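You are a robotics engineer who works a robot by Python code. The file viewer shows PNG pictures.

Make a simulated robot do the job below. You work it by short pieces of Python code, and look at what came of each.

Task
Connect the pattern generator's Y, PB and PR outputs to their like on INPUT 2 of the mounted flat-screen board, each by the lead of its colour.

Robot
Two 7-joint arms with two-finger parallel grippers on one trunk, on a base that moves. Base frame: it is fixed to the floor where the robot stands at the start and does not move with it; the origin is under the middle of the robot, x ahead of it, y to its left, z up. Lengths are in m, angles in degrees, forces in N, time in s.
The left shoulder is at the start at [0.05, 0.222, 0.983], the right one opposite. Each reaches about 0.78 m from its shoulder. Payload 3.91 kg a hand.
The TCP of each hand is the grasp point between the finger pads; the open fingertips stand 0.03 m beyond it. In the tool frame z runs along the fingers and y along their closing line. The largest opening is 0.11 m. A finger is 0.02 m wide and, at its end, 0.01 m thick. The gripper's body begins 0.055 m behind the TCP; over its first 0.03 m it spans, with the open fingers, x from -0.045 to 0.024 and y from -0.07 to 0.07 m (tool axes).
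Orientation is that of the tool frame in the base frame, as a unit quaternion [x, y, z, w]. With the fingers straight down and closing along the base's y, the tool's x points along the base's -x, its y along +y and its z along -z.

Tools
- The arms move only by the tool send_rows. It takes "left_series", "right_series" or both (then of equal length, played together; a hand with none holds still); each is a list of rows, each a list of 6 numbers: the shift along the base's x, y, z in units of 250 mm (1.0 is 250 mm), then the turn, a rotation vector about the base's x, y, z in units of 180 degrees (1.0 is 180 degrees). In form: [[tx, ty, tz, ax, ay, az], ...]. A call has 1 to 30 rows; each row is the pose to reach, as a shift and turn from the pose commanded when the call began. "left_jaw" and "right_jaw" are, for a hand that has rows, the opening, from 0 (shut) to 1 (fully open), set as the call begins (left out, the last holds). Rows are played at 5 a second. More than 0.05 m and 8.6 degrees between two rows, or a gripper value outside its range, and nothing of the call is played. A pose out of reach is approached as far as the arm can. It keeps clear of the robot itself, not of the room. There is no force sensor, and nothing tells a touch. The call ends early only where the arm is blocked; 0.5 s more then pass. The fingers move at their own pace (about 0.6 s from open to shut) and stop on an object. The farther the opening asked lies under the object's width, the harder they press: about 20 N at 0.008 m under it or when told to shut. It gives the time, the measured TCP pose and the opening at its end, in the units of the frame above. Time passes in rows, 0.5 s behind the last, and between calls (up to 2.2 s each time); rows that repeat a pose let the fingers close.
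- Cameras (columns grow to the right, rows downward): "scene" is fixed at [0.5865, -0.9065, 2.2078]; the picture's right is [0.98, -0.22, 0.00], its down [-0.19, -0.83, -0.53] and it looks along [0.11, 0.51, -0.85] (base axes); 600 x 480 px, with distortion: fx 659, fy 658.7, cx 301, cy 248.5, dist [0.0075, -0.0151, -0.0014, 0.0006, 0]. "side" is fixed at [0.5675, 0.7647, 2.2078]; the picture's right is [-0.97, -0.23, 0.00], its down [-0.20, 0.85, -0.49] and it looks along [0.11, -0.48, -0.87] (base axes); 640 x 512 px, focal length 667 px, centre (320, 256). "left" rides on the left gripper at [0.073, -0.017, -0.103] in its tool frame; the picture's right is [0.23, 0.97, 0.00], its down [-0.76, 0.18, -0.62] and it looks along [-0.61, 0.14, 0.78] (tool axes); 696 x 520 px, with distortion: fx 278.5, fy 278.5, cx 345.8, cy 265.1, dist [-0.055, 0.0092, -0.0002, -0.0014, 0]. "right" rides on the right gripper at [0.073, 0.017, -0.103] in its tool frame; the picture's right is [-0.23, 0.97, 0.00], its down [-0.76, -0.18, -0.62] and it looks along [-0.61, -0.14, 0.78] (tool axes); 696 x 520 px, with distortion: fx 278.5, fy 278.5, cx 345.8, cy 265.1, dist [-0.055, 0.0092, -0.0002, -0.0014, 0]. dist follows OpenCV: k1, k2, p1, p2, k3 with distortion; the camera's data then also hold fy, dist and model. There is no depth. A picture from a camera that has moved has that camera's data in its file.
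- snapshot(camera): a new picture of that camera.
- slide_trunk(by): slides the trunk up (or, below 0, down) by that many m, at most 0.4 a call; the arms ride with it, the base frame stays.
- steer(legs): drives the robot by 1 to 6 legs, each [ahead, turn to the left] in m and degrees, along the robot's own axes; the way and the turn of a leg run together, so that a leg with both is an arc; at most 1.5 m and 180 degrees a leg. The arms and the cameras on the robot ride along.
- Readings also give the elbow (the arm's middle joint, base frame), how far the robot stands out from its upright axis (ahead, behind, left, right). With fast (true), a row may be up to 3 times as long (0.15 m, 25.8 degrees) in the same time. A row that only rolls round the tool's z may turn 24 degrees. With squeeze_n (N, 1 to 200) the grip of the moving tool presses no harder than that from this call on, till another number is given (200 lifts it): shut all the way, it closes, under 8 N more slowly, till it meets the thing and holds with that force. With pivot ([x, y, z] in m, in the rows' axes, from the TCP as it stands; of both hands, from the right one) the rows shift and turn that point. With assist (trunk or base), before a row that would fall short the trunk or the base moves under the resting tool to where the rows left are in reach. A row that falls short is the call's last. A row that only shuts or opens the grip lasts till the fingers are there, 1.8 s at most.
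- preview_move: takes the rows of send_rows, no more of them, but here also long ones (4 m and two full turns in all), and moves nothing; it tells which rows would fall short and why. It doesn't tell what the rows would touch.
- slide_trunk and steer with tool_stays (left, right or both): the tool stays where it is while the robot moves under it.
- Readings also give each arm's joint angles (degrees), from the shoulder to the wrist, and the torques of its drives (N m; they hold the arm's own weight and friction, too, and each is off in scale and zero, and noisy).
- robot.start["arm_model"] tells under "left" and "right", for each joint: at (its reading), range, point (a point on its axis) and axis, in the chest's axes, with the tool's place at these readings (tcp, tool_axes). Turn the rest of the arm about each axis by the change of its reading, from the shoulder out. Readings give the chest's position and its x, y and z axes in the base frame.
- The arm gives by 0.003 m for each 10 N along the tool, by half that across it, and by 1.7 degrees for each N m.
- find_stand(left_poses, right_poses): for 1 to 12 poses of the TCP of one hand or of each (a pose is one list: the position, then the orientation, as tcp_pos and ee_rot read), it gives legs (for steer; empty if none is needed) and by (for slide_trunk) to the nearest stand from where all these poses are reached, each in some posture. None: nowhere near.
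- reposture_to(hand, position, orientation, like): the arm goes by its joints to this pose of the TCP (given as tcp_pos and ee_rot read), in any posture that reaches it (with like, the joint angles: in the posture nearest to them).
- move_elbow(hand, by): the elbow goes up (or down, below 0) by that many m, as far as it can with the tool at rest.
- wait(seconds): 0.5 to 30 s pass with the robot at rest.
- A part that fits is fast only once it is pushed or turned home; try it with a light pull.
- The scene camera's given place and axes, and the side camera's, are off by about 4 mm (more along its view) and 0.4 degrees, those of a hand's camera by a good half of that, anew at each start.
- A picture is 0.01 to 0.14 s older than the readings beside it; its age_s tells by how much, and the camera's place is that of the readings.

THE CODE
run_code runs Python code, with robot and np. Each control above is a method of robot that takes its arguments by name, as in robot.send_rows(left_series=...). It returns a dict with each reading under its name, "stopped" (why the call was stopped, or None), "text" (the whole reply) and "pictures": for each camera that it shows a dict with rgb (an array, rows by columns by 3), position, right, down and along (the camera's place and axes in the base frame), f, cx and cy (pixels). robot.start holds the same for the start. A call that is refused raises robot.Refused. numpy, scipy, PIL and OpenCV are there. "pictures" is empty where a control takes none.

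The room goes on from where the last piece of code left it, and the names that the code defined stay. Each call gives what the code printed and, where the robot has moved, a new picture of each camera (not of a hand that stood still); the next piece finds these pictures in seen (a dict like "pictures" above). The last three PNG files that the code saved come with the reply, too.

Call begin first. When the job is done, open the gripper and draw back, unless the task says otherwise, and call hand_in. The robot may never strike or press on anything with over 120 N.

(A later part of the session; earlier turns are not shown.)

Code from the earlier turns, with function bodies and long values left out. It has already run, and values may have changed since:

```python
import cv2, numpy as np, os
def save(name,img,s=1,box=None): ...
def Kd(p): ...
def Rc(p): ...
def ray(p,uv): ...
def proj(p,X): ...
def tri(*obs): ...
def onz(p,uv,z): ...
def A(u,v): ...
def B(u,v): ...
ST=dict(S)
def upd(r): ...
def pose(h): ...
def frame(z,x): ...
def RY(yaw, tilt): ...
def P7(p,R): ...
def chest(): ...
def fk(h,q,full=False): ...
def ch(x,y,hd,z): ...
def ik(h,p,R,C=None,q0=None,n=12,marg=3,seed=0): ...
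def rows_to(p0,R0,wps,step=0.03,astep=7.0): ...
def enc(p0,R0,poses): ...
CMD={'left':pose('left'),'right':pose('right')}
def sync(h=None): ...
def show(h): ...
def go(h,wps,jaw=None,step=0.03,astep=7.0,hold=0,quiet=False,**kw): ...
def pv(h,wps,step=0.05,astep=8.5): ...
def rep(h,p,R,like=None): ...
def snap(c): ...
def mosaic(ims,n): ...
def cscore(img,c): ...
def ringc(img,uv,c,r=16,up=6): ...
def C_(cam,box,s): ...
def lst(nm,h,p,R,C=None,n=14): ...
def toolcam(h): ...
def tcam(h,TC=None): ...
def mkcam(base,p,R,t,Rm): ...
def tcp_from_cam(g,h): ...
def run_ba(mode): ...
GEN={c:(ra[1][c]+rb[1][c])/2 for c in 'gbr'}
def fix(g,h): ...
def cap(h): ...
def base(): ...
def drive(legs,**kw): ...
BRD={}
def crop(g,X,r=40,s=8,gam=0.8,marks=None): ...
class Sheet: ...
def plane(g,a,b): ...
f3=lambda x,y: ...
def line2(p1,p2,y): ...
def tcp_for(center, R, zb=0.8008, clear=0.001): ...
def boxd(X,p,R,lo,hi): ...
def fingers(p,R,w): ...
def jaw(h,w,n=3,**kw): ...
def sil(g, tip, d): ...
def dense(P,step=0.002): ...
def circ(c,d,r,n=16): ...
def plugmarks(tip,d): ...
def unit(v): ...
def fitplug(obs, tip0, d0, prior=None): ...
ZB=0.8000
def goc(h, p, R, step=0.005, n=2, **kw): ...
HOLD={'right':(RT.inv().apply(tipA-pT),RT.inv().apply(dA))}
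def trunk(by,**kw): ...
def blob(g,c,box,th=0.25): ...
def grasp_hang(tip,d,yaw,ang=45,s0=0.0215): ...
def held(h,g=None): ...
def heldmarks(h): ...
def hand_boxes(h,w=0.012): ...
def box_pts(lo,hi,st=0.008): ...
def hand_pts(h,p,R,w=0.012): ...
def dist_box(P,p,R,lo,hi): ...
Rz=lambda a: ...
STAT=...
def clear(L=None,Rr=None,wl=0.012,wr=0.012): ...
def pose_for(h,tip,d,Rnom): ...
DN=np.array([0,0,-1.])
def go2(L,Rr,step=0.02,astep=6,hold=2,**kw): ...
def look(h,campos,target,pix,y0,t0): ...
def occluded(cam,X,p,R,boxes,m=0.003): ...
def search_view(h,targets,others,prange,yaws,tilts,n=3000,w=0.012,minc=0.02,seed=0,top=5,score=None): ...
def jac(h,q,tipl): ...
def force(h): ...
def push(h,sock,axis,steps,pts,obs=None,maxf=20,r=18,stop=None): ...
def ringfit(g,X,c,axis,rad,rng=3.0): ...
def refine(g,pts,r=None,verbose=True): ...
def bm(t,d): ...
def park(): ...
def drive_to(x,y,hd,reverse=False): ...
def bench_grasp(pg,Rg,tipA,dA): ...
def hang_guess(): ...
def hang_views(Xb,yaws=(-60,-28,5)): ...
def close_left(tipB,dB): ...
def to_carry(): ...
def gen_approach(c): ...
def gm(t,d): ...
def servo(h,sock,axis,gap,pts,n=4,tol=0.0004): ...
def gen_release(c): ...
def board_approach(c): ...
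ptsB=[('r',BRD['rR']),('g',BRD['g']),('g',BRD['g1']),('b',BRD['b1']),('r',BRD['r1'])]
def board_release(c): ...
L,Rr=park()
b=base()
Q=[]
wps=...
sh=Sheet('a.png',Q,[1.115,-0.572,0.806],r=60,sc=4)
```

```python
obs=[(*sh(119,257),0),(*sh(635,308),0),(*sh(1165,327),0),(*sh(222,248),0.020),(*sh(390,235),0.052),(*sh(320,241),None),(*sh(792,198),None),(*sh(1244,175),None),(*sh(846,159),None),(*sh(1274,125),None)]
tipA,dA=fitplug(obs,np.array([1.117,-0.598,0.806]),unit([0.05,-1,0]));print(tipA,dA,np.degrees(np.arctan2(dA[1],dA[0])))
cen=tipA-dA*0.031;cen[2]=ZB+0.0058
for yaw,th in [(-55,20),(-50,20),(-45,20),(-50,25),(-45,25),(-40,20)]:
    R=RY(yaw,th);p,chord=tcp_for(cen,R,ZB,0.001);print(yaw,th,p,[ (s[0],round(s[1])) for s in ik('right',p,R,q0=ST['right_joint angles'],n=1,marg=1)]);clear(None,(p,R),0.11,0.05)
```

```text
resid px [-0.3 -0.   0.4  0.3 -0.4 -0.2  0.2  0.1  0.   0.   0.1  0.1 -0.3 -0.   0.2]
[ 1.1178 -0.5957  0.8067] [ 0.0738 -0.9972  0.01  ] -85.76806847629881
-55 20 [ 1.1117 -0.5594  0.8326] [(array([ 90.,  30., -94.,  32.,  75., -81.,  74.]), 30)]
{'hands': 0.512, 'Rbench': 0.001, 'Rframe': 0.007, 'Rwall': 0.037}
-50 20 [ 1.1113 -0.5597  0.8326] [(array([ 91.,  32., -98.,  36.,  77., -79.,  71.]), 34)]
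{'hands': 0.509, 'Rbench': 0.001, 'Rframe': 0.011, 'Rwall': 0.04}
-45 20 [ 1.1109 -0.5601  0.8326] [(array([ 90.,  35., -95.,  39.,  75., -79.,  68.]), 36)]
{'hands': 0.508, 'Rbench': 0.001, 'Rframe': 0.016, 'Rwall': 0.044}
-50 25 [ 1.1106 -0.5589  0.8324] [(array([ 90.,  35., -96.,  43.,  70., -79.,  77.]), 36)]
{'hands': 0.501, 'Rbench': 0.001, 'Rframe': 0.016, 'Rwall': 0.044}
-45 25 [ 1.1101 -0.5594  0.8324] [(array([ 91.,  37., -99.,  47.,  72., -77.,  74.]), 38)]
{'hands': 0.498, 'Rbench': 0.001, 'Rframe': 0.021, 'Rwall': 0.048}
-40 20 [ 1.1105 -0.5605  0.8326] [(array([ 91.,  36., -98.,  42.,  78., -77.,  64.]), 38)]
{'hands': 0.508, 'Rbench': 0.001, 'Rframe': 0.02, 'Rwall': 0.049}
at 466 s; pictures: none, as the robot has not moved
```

```python
Rg=RY(-45,22);pg,_=tcp_for(cen,Rg,ZB,0.0012);zt=Rg.as_matrix()[:,2];dv=zt
for s in (0,0.02,0.04): clear(None,(pg-dv*s,Rg),0.11,0.05)
go('right',(pg-dv*0.04,Rg),jaw=0.05/0.11,step=0.015)
goc('right',pg-dv*0.005,Rg,step=0.008)
go('right',(CMD['right'][0]+dv*0.005,Rg),hold=2)
G=[cap('right')]
for w in (0.028,0.018):
    jaw('right',w,squeeze_n=10);G.append(cap('right'))
jaw('right',0,n=6,squeeze_n=10);G.append(cap('right'))
sh=Sheet('a.png',G,cen,r=60,sc=3,n=4)
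```

```text
{'hands': 0.505, 'Rbench': 0.001, 'Rframe': 0.017, 'Rwall': 0.046}
{'hands': 0.496, 'Rbench': 0.02, 'Rframe': 0.018}
{'hands': 0.487, 'Rbench': 0.038, 'Rframe': 0.023}
right p [ 1.102  -0.548   0.8692] err [ 1.8  1.4 -0.6] rot err [-0.1  0.2  0.1] w 0.05 q [104.8, 34.0, -122.5, 47.5, 94.3, -74.2, 73.2] elb [0.7849, -0.5979, 1.0805]
right p [ 1.1092 -0.5602  0.8356] err [ 0.7  0.2 -2.1] rot err [-0.2  0.2  0. ] w 0.05 q [99.8, 33.5, -121.4, 43.2, 93.7, -70.8, 71.2] elb [0.7885, -0.5911, 1.0574]
right p [ 1.1098 -0.5603  0.8307] err [-0.1  1.4 -2.4] rot err [-0.1  0.1  0. ] w 0.05 q [99.0, 33.2, -121.2, 42.2, 93.8, -70.4, 70.8] elb [0.7872, -0.5902, 1.0551]
w 0.0278
w 0.0163
w 0.0106
at 474 s; pictures: scene, right, side, a.png
```

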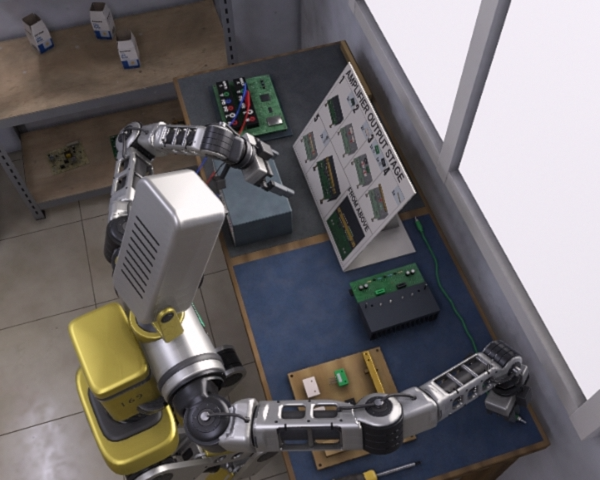

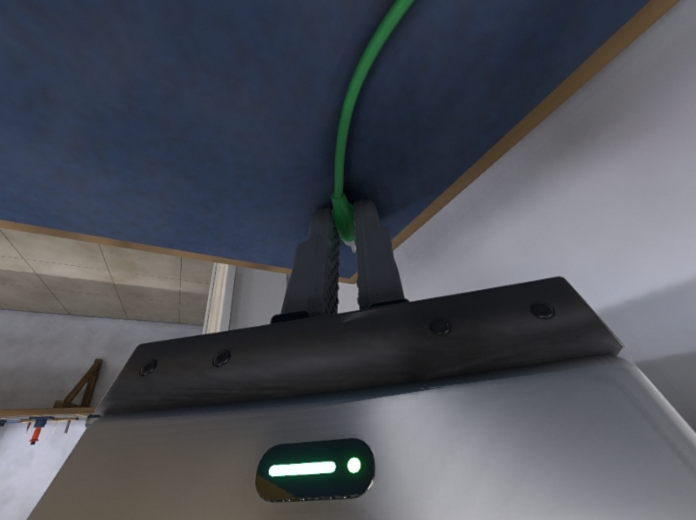

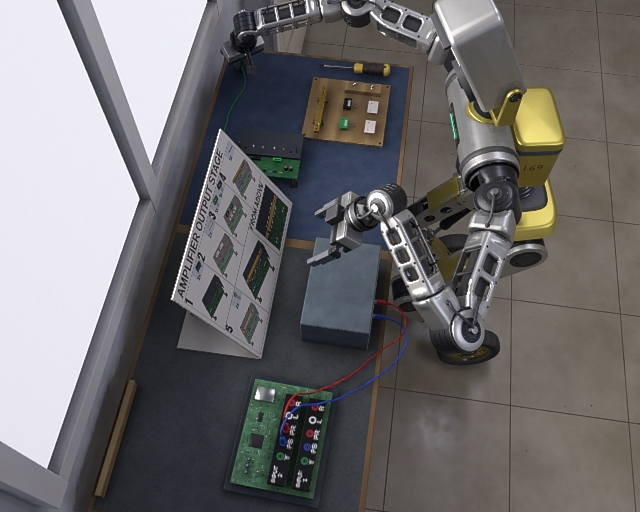

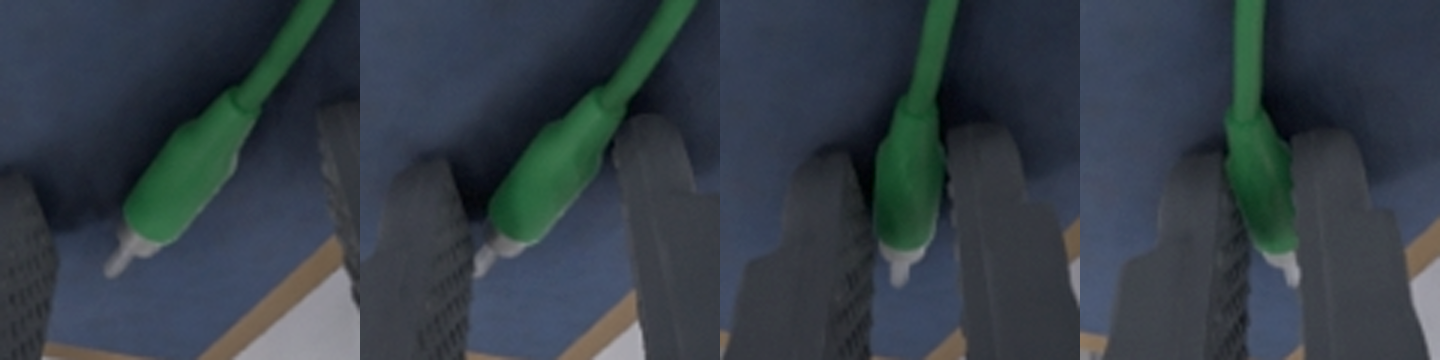

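```python
p,R=CMD['right']
go('right',(p-dv*0.015,R),step=0.008,squeeze_n=15,quiet=True)
go('right',[([1.075,-0.558,0.848],RY(-65,22)),([1.04,-0.56,0.845],RY(-100,22)),([1.038,-0.562,0.8345],RY(-100,22))],step=0.008,astep=4,hold=2)
jaw('right',0.04)
go('right',([1.035,-0.555,0.88],RY(-100,14)),step=0.012,hold=2)
Q=[cap('right')]
for P in [(np.array([1.02,-0.565,0.89]),RY(-50,12)),(np.array([1.015,-0.57,0.895]),RY(0,12))]:
    go('right',P,hold=2);Q.append(cap('right'))
Q=Q[::-1]
sh=Sheet('a.png',Q,[1.036,-0.575,0.806],r=60,sc=4)
```

```text
right p [ 1.0388 -0.5628  0.8345] err [ 0.8 -0.8  0. ] rot err [ 0.1 -0.1  0. ] w 0.0105 q [100.2, 34.3, -119.9, 48.5, 94.8, -91.0, 126.7] elb [0.7851, -0.5936, 1.0606]
w 0.0406
right p [ 1.0363 -0.5553  0.8785] err [ 1.3 -0.3 -1.5] rot err [-0.  -0.1 -0. ] w 0.0406 q [107.0, 37.7, -119.3, 51.6, 100.6, -92.1, 125.4] elb [0.7749, -0.6149, 1.0818]
right p [ 1.0203 -0.5652  0.889 ] err [ 0.3 -0.2 -1. ] rot err [ 0.3 -0.3  0.1] w 0.0406 q [111.5, 51.0, -116.0, 72.4, 93.5, -84.1, 84.3] elb [0.7417, -0.6775, 1.0903]
right p [ 1.0165 -0.5703  0.8936] err [ 1.5 -0.3 -1.4] rot err [-0.1  0.1 -0.1] w 0.0406 q [111.6, 58.3, -112.2, 77.4, 94.9, -79.1, 33.4] elb [0.7246, -0.7068, 1.081]
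at 486 s; pictures: scene, right, side, a.png
```

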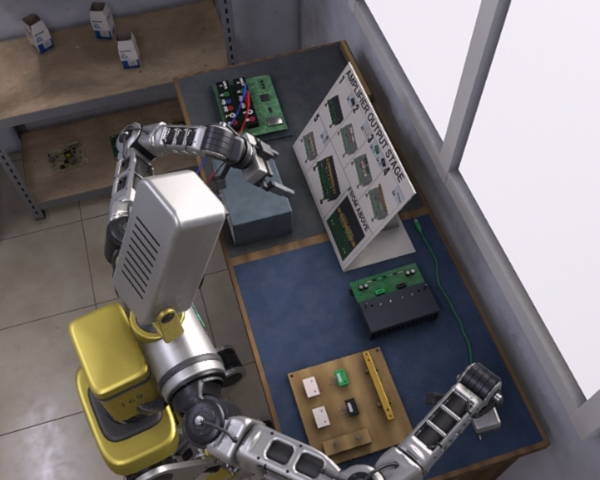

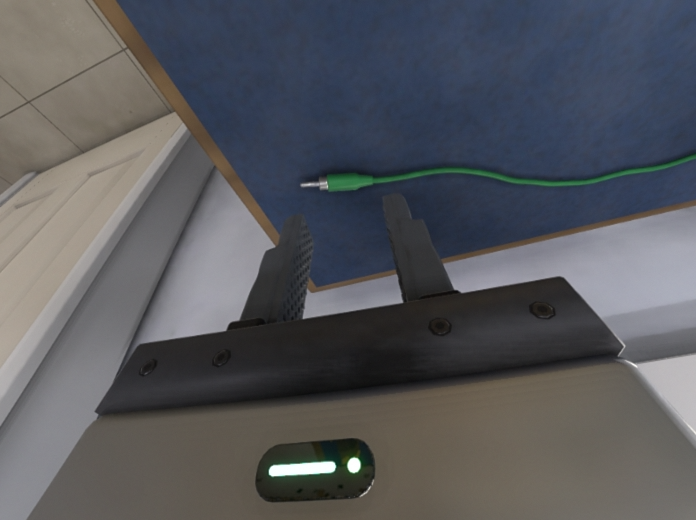

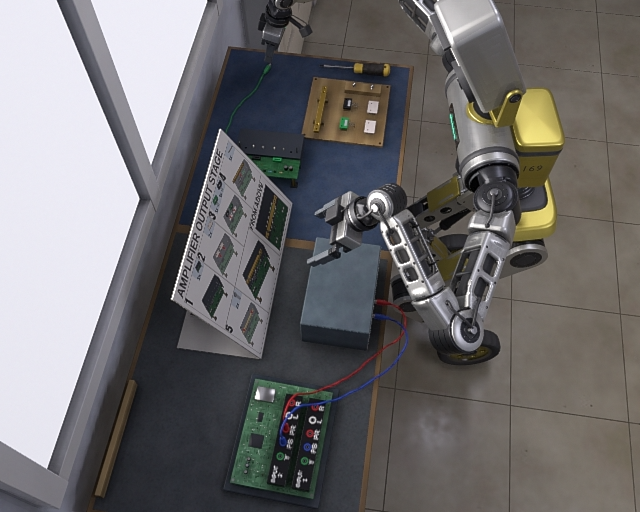

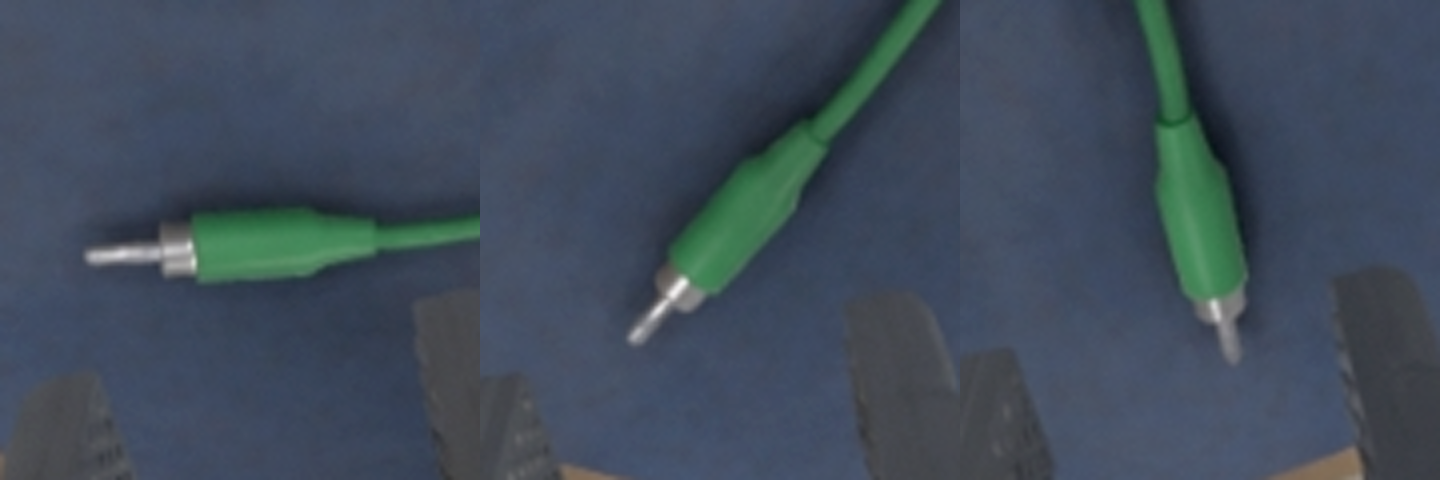

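```python
obs=[(*sh(85,257),0),(*sh(631,345),0),(*sh(1233,365),0),(*sh(195,249),0.020),(*sh(377,235),0.052),(*sh(305,242),None),(*sh(769,188),None),(*sh(1193,182),None),(*sh(819,132),None),(*sh(1177,120),None)]
tipA,dA=fitplug(obs,np.array([1.03,-0.60,0.806]),unit([-0.15,-1,0]));print(tipA,dA)
yaw=np.degrees(np.arctan2(dA[1],dA[0]));Rg=RY(yaw,12)
cen=tipA-dA*0.032;cen[2]=ZB+0.0058
pg,chord=tcp_for(cen,Rg,ZB,0.0007);print(yaw,pg);clear(None,(pg,Rg),0.11,0.028)
go('right',[(np.array([1.02,-0.565,0.89]),RY(-50,12)),(pg+[0,0,0.05],Rg)],quiet=True)
G=bench_grasp(pg,Rg,tipA,dA)
sh=Sheet('a.png',G,lambda g:g['tcp'][0]+g['tcp'][1].apply([0,0,0.025]),r=40,sc=6,marks=heldmarks('right'))
```

```text
resid px [ 0.2 -0.2 -0.   0.9  0.  -0.4  0.6 -0.4 -0.5 -0.1  0.5 -0.6  0.4 -0.5  0.1]
[ 1.0312 -0.6026  0.8062] [-0.195  -0.9804  0.028 ]
-101.24783719800489 [ 1.0385 -0.5657  0.8321]
{'hands': 0.515, 'Rbench': 0.001}
right p [ 1.0407 -0.5655  0.8611] err [ 2.2  0.2 -1. ] rot err [0.1 0.1 0.1] w 0.0285 q [104.1, 39.1, -118.3, 50.1, 101.1, -89.5, 124.4] elb [0.7762, -0.6192, 1.0771]
right p [ 1.0389 -0.5656  0.8378] err [0.8 0.3 0.7] rot err [0.1 0.1 0.1] w 0.0285 q [101.3, 39.4, -117.8, 50.5, 100.3, -87.0, 125.1] elb [0.7755, -0.6209, 1.0641]
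right p [ 1.0389 -0.5662  0.8317] err [ 0.8 -0.3 -1.1] rot err [0.1 0.1 0.1] w 0.0285 q [100.7, 39.4, -117.7, 50.5, 100.2, -86.5, 125.2] elb [0.779, -0.6193, 1.0628]
[-0.0003  0.0005 -0.0008]
w 0.0109
w 0.0106
right p [ 1.0391 -0.5667  0.8636] err [ 1.  -0.8  0.8] rot err [0.1 0.1 0.1] w 0.0106 q [103.6, 39.6, -116.6, 50.3, 99.9, -90.2, 124.5] elb [0.777, -0.6221, 1.0765]
(array([-0.0321,  0.    ,  0.0325]), array([-0.9842, -0.0028,  0.1772]))
at 497 s; pictures: scene, right, side, a.png
```

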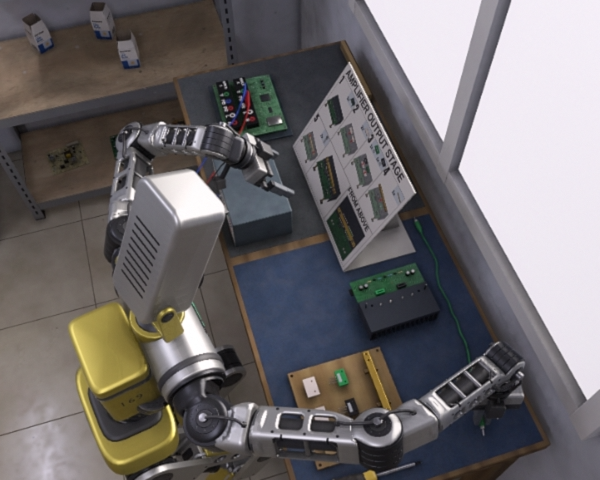

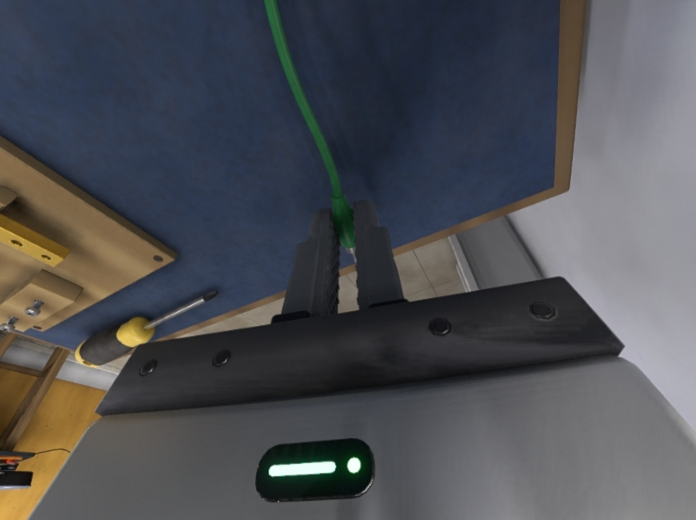

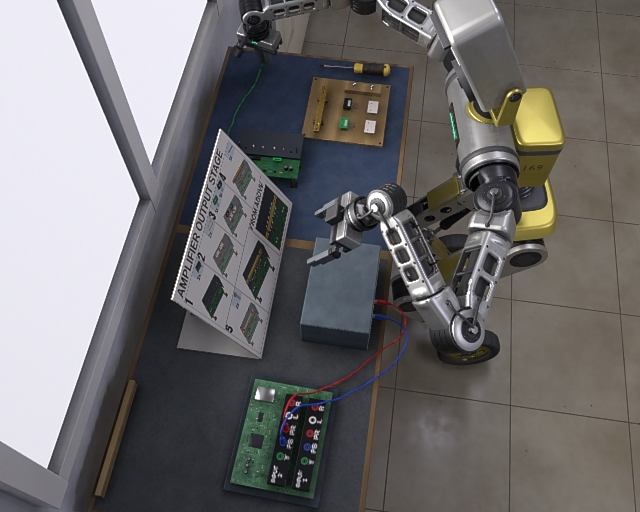

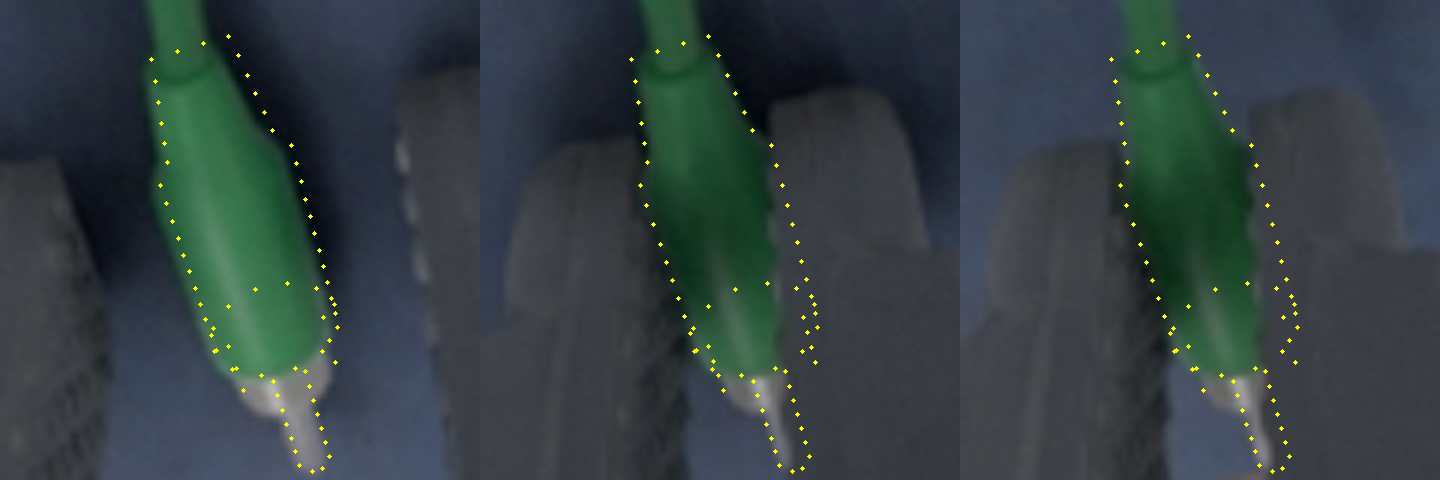

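```python
HOLD['right']=(HOLD['right'][0]+np.array([-0.0004,0,0]),unit([-0.981,0,0.195]))
wps=[(np.array([1.045,-0.57,0.95]),RY(-85,25)),(np.array([1.065,-0.57,1.05]),RY(-55,42)),(np.array([1.08,-0.55,1.15]),RY(-35,65)),(np.array([1.085,-0.52,1.24]),RY(-15,82))]
for P in wps: clear(None,P,0.11)
pv('right',wps)
go('right',wps,step=0.015,astep=4,hold=2)
```

```text
{'hands': 0.491}
{'hands': 0.468}
{'hands': 0.425}
{'hands': 0.438}
every row is in reach
right p [ 1.0858 -0.5174  1.239 ] err [ 0.8  2.6 -1. ] rot err [-0.  -0.2 -0.1] w 0.0106 q [140.6, 43.6, -121.7, 81.1, 47.8, -64.2, 72.9] elb [0.6985, -0.658, 1.1936]
at 505 s; pictures: scene, right, side
```

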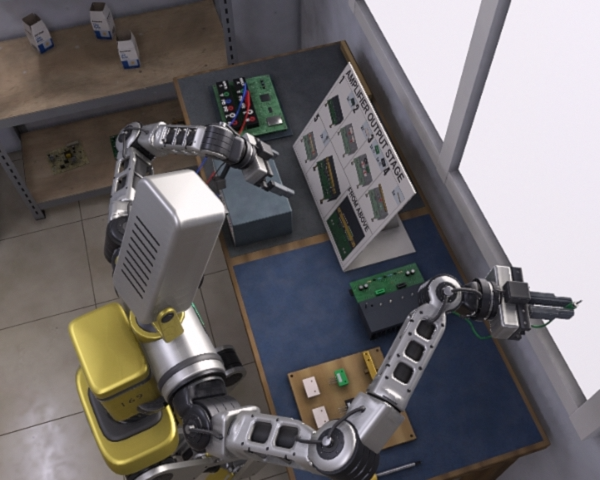

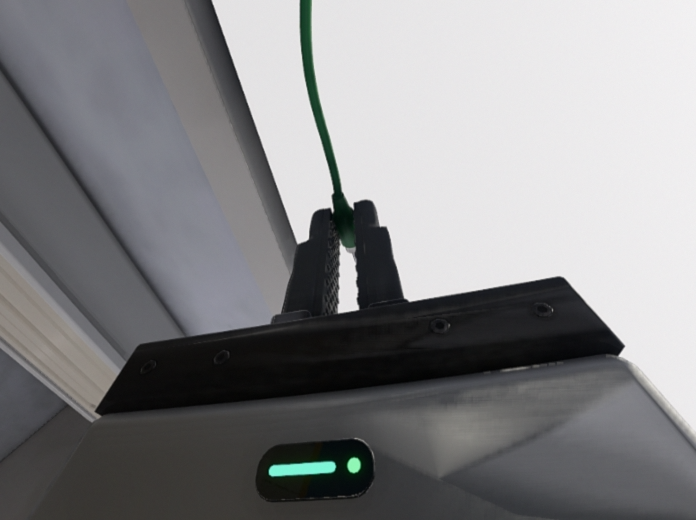

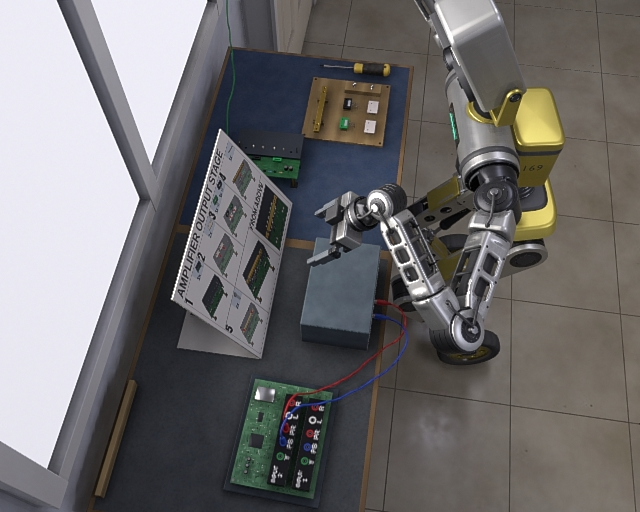

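```python
go('right',(np.array([1.06,-0.49,1.36]),RY(-5,95)),step=0.01,astep=4,hold=2)
trunk(0.125)
s1=snap('side');s2=snap('scene')
save('b.png',np.hstack([s1['rgb'][0:260,140:400],s2['rgb'][200:460,330:590]]),2)
drive([[-0.24,0]])
wps=[(np.array([0.78,-0.45,1.49]),RY(8,98)),(np.array([0.70,-0.27,1.48]),RY(20,100))]
pv('right',wps)
go('right',wps,step=0.012,astep=4,hold=2)
Xb=hang_guess()+[0,0,0.012];print(Xb)
Q=hang_views(Xb,(-55,-22,12))
sh=Sheet('a.png',Q,Xb-[0,0,0.004],r=60,sc=4)
```

```text
right p [ 1.06   -0.4894  1.3603] err [0.  0.6 0.3] rot err [ 0.2 -0.1 -0. ] w 0.0106 q [146.4, 40.7, -116.8, 74.6, 47.9, -53.3, 64.9] elb [0.6787, -0.6549, 1.2174]
chest [0.3936, -0.3154, 1.1514] [-0.393, 0.089]
base [ 0.158 -0.382 15.932] [0.1558, -0.385, 15.7] [0.1585, -0.3824, 1.1506]
every row is in reach
right p [ 0.7004 -0.2712  1.4785] err [ 0.4 -1.2 -1.5] rot err [-0.  -0.1  0.3] w 0.0106 q [144.1, 18.4, -106.1, 83.6, 44.2, -56.8, 84.9] elb [0.4547, -0.6084, 1.3831]
[ 0.7261 -0.2624  0.9522]
{'hands': 0.24}
left p [ 0.6897 -0.2083  0.9668] err [0.4 1.6 0.5] rot err [-0.1 -0.2 -0.1] w 0.1098 q [61.3, 23.5, -53.3, 79.9, 79.8, -66.5, -29.3] elb [0.3574, 0.0129, 1.0299]
{'hands': 0.201}
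left p [ 0.6673 -0.2394  0.9673] err [ 0.7 -1.   1. ] rot err [ 0.  -0.1 -0.1] w 0.1098 q [57.7, 23.0, -59.3, 101.3, 42.2, -69.6, 27.3] elb [0.349, 0.0087, 1.0123]
{'hands': 0.196}
left p [ 0.6641 -0.2751  0.9666] err [0.8 0.7 0.3] rot err [-0.1 -0.  -0. ] w 0.1098 q [58.2, 5.7, -64.7, 96.9, 15.6, -94.7, 63.2] elb [0.3895, -0.0732, 1.003]
at 551 s; pictures: scene, right, left, side, b.png, a.png
```

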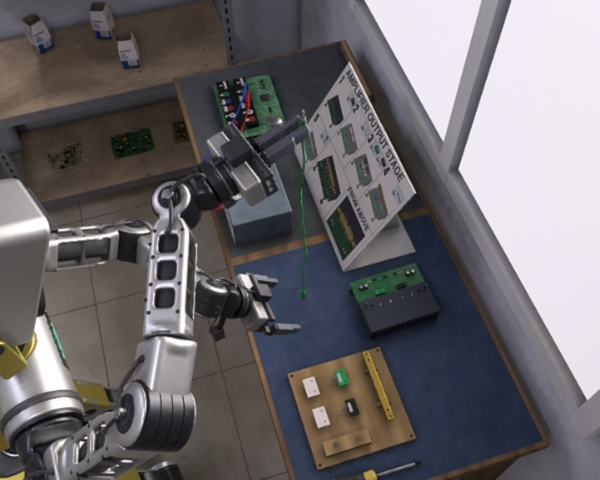

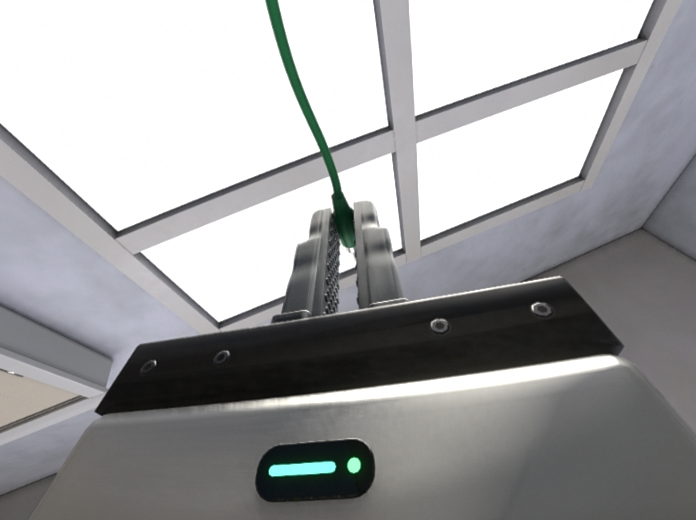

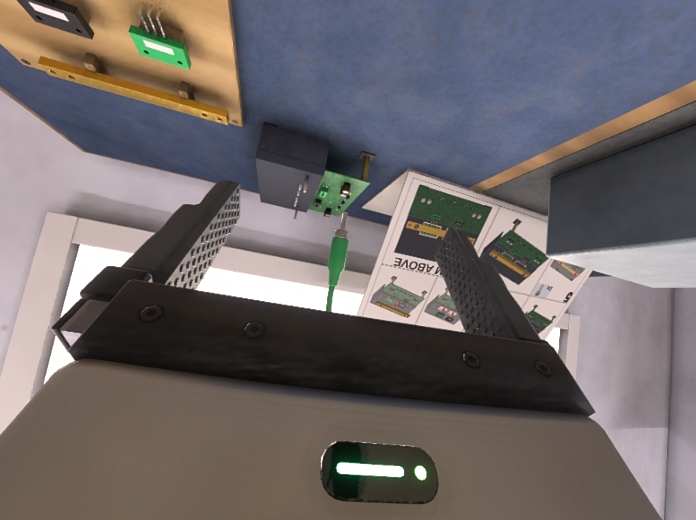

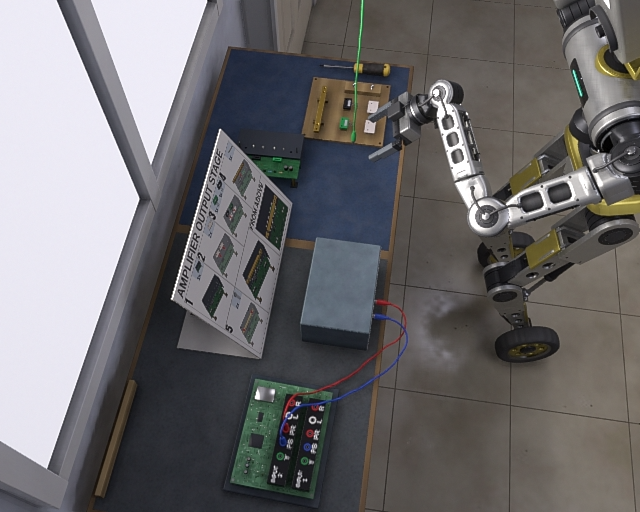

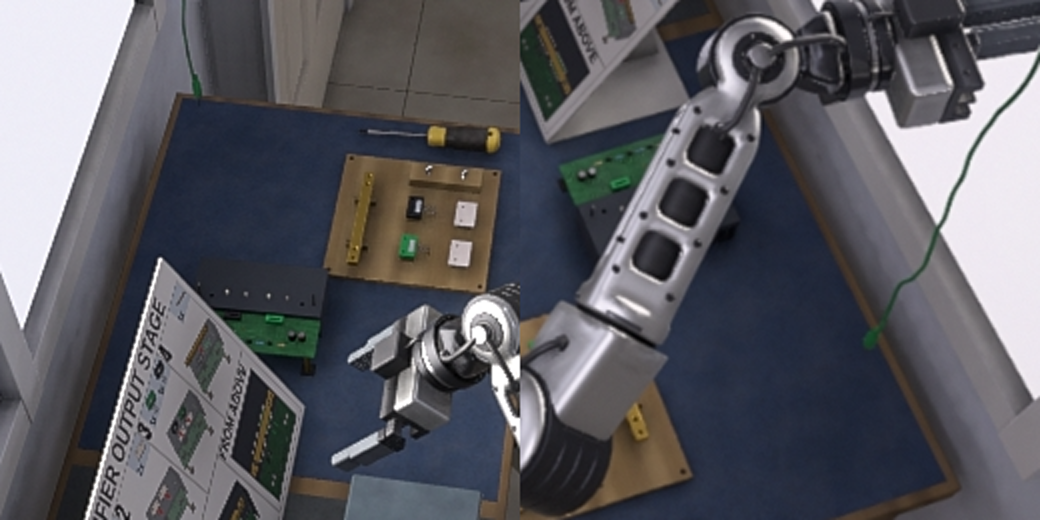

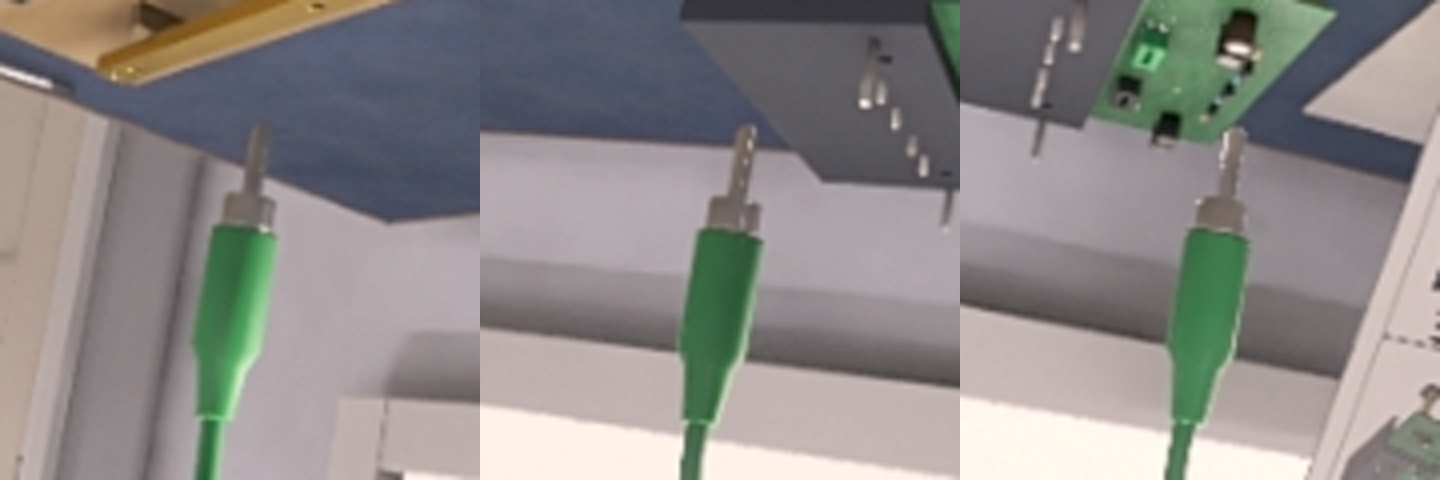

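```python
obs=[(*sh(262,122),0),(*sh(747,124),0),(*sh(1235,127),0),(*sh(246,231),0.020),(*sh(732,234),0.020),(*sh(1218,235),0.020),(*sh(213,418),0.052),(*sh(698,422),0.052),(*sh(1187,422),0.052)]
tipB,dB=fitplug(obs,Xb-[0,0,0.025],np.array([0,0,-1.]));print(tipB,dB)
pB,RB=grasp_hang(tipB,dB,-12,s0=0.0222);u=unit(RB.apply([0,0,1])*[1,1,0])
go('left',(pB-u*0.05,RB),jaw=0.05/0.11)
goc('left',pB,RB,step=0.01)
upd(robot.wait(seconds=1.5));g=cap('left');print(g['tcp'][0]-pB)
sh2=Sheet('b.png',[g],tipB-dB*0.026,r=80,sc=5,marks=plugmarks(tipB,dB))
```

```text
resid px [ 0.  -0.2  1.  -0.3 -0.3 -0.4 -0.8  0.3  0.1  0.2 -0.6  0.6 -0.4 -0.3  1.  -0.2 -0.4  0.3]
[ 0.7247 -0.2604  0.9269] [ 0.0048 -0.007  -1.    ]
left p [ 0.6639 -0.2454  0.9761] err [ 1.8  1.1 -0.2] rot err [-0.1  0.   0.1] w 0.0498 q [57.6, 19.1, -59.5, 103.3, 33.1, -77.6, 39.9] elb [0.3597, -0.0082, 1.0079]
left p [ 0.7108 -0.2573  0.9769] err [ 1.4 -0.  -0.3] rot err [-0.1  0.   0.1] w 0.0498 q [61.0, 12.6, -59.5, 90.0, 33.8, -73.0, 35.6] elb [0.3827, -0.0399, 1.0207]
[-0.0006 -0.0001  0.0003]
at 557 s; pictures: scene, left, side, b.png
```

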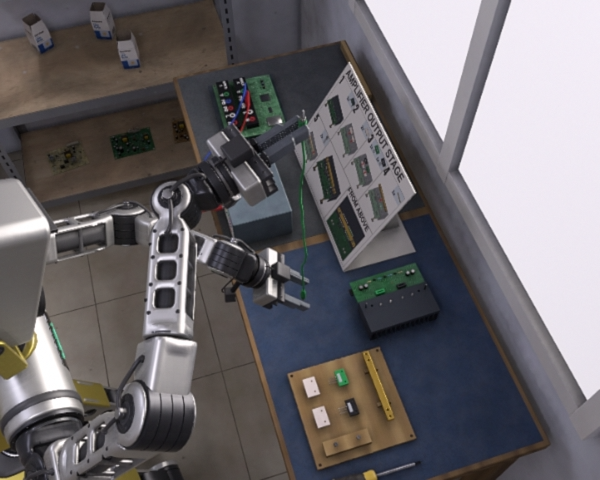

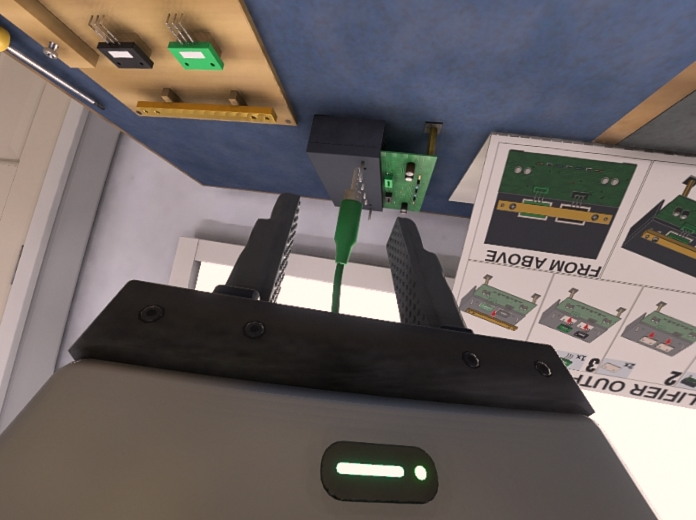

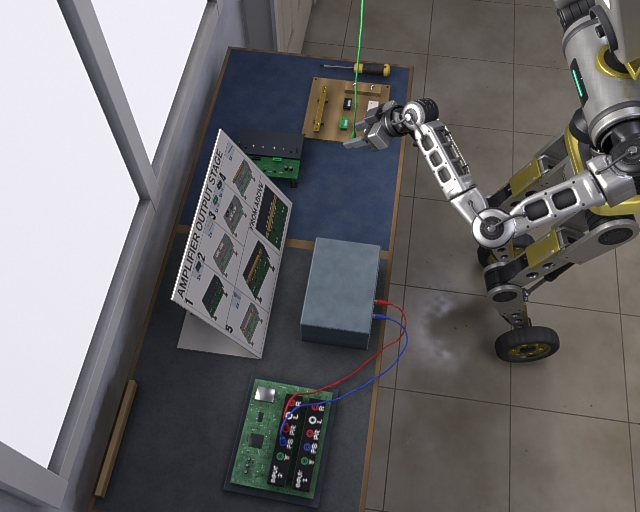

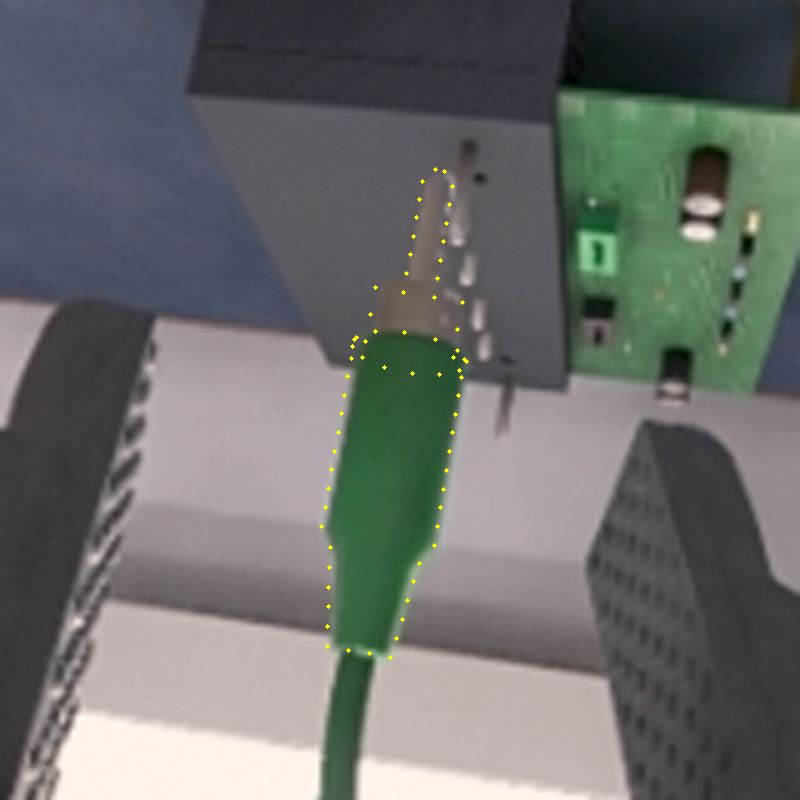

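```python
gB=close_left(tipB,dB)
to_carry()
drive_to(0.13,0.265,7,reverse=True)
show('left');show('right')
s1=snap('side');s2=snap('scene')
save('a.png',np.hstack([s1['rgb'][270:450,260:440],s2['rgb'][70:250,140:320]]),4)
```

```text
w 0.0199
w 0.0104
w 0.0106
(array([0.025 , 0.    , 0.0453]), array([0.7067, 0.0013, 0.7075]))
left p [ 0.5828 -0.1142  1.171 ] err [1.5 1.9 1. ] rot err [-0.2 -0.1 -0.1] w 0.0106 q [74.9, 35.8, -37.4, 115.6, 61.7, -101.8, 37.0] elb [0.3327, 0.0702, 1.1017]
right p [ 0.6513 -0.367   1.2101] err [-1.4 -0.9  0.1] rot err [ 0.1  0.1 -0.1] w 0.0106 q [139.3, 44.1, -110.6, 111.2, 95.5, -59.4, 47.8] elb [0.4654, -0.7265, 1.3202]
base [  0.159  -0.383 -87.581] [0.1573, -0.3834, -87.6] [0.1589, -0.3828, 1.1517]
base [  0.133   0.273 -88.229] [0.1344, 0.2775, -87.9] [0.1334, 0.2734, 1.1512]
base [0.134 0.274 6.125] [0.1333, 0.2744, 6.3] [0.1343, 0.2745, 1.1514]
left p [0.5984 0.4644 1.1693] err [0. 0. 0.] rot err [0. 0. 0.] w 0.0105 q [74.7, 35.7, -37.5, 115.6, 61.5, -101.6, 36.9] elb [0.386, 0.6928, 1.1017]
right p [0.6232 0.2053 1.2098] err [0. 0. 0.] rot err [0. 0. 0.] w 0.0106 q [139.0, 44.2, -110.5, 111.3, 95.2, -59.4, 47.9] elb [0.3803, -0.1164, 1.3149]
at 584 s; pictures: scene, right, left, side, a.png
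```

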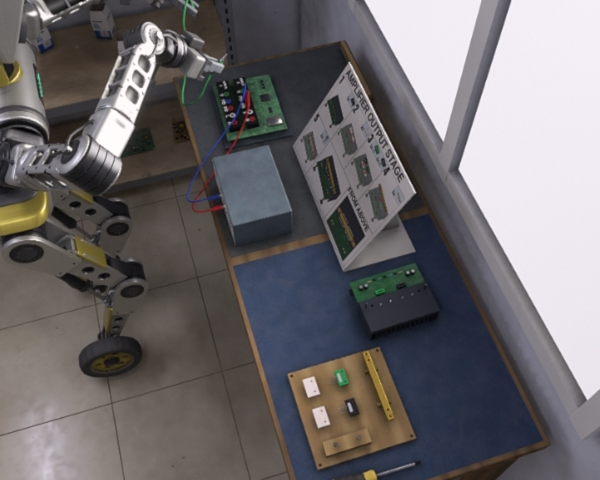

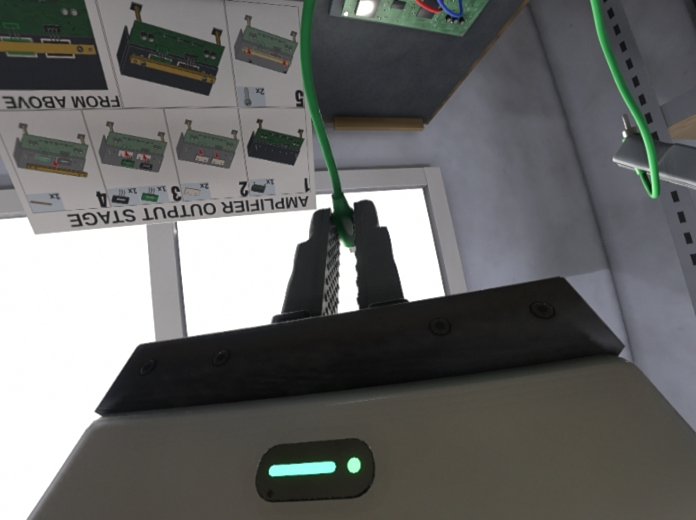

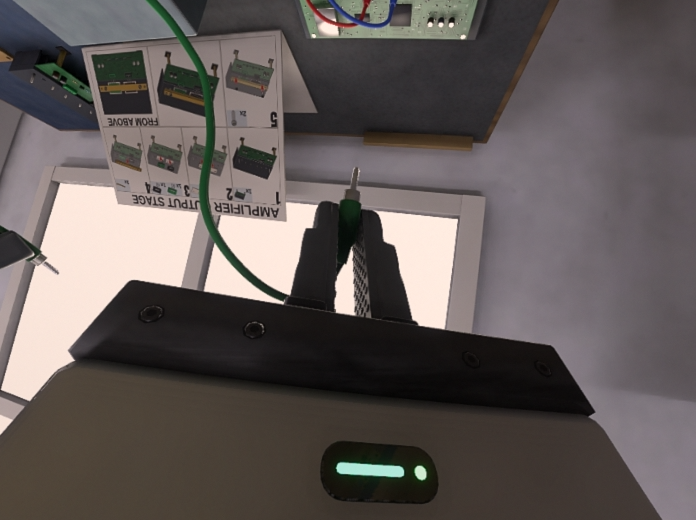

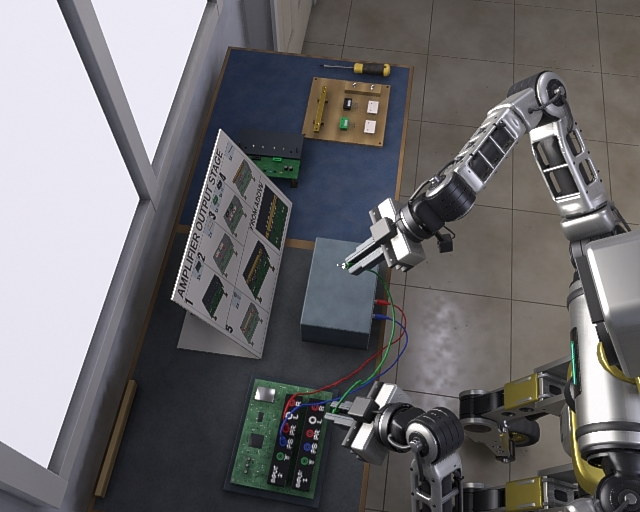

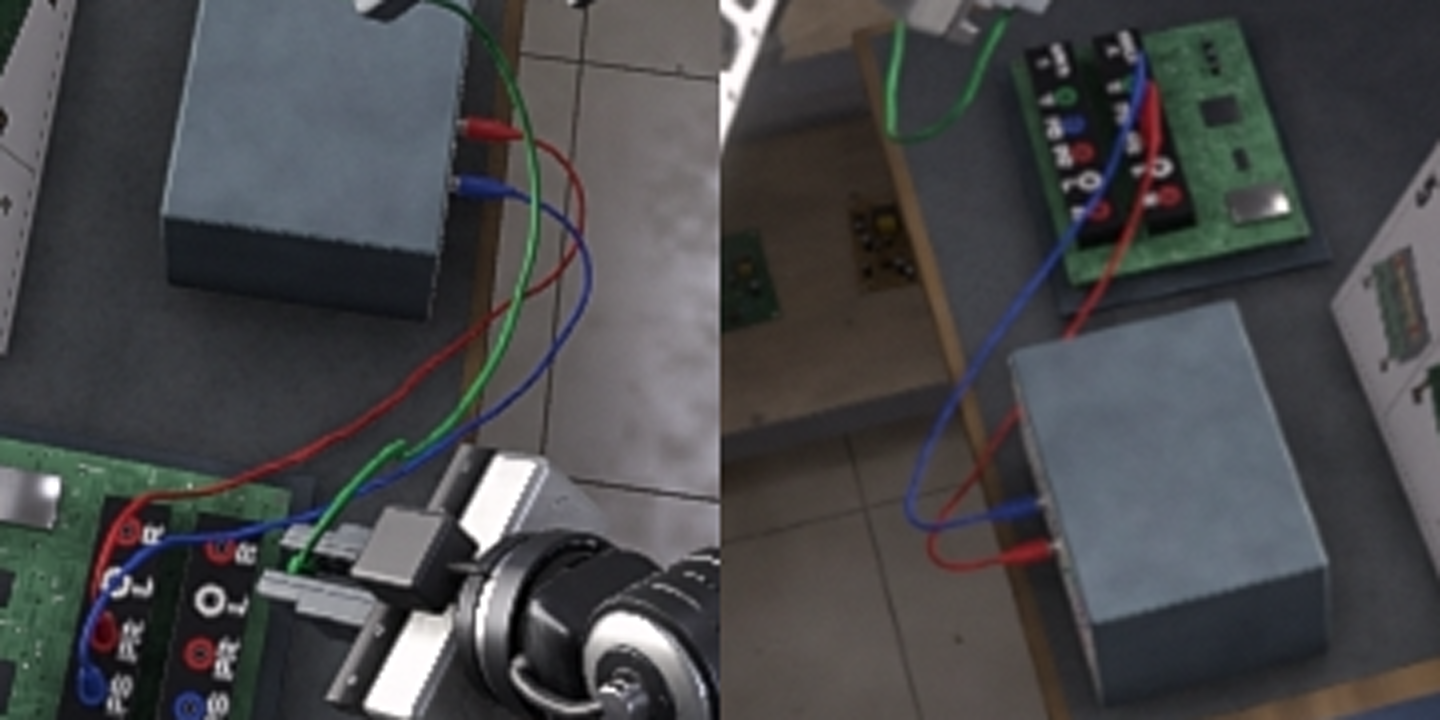

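```python
gen_approach('g')
ptsG=[('r',GEN['rR']),('g',GEN['g'])]
gl=cap('left');gr=cap('right')
t,d=held('right',gr)
sh=Sheet('a.png',[gl,gr],t-d*0.012,r=45,sc=8,gam=0.6,marks=gm(t,d))
```

```text
{'hands': 0.037, 'Rgen': 0.033, 'Rbench': 0.034}
{'hands': 0.032, 'Rgen': 0.009, 'Rbench': 0.028}
left p [0.4807 0.4034 1.1303] err [0.7 1.6 0.3] rot err [-0.  -0.1 -0.1] w 0.0105 q [75.1, 39.3, -41.7, 138.4, 75.0, -100.2, 50.0] elb [0.3728, 0.7012, 1.1056]
right p [0.48   0.1613 1.1401] err [ 0.  -0.5  0.1] rot err [ 0.2 -0.   0.2] w 0.0106 q [150.2, 49.1, -111.7, 139.0, 102.4, -74.6, 81.7] elb [0.3388, -0.1407, 1.332]
left p [0.4706 0.3533 0.9712] err [0.6 1.5 1.2] rot err [0.  0.  0.3] w 0.0105 q [50.6, 42.6, -56.0, 135.5, 63.3, -75.8, 14.2] elb [0.3215, 0.7055, 1.0141]
right p [0.4794 0.1601 0.9304] err [-0.6 -1.7  0.4] rot err [ 0.2 -0.2  0.2] w 0.0106 q [117.5, 40.6, -127.9, 135.8, 78.5, -62.6, 95.9] elb [0.4406, -0.0988, 1.2486]
left p [0.5001 0.3021 0.9118] err [0.1 0.3 1.8] rot err [ 0.  -0.  -0.2] w 0.0105 q [47.9, 32.7, -59.9, 108.5, 87.9, -66.7, -41.6] elb [0.342, 0.6697, 0.9833]
right p [0.525  0.1648 0.8749] err [-0.4 -0.   0.2] rot err [ 0.2 -0.4  0.2] w 0.0106 q [103.2, 40.0, -124.6, 123.7, 71.0, -62.0, 90.1] elb [0.4618, -0.0921, 1.1958]
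left p [0.5235 0.2825 0.8902] err [0.5 0.7 2.2] rot err [0. 0. 0.] w 0.0105 q [49.8, 23.4, -60.7, 90.9, 96.7, -73.5, -62.2] elb [0.3671, 0.6257, 0.9781]
right p [0.5346 0.1642 0.8587] err [-0.8 -0.6 -1. ] rot err [ 0.2 -0.4  0.2] w 0.0106 q [100.8, 39.0, -125.1, 120.6, 69.5, -60.5, 89.2] elb [0.4618, -0.0878, 1.1853]
at 595 s; pictures: scene, right, left, side, a.png
```

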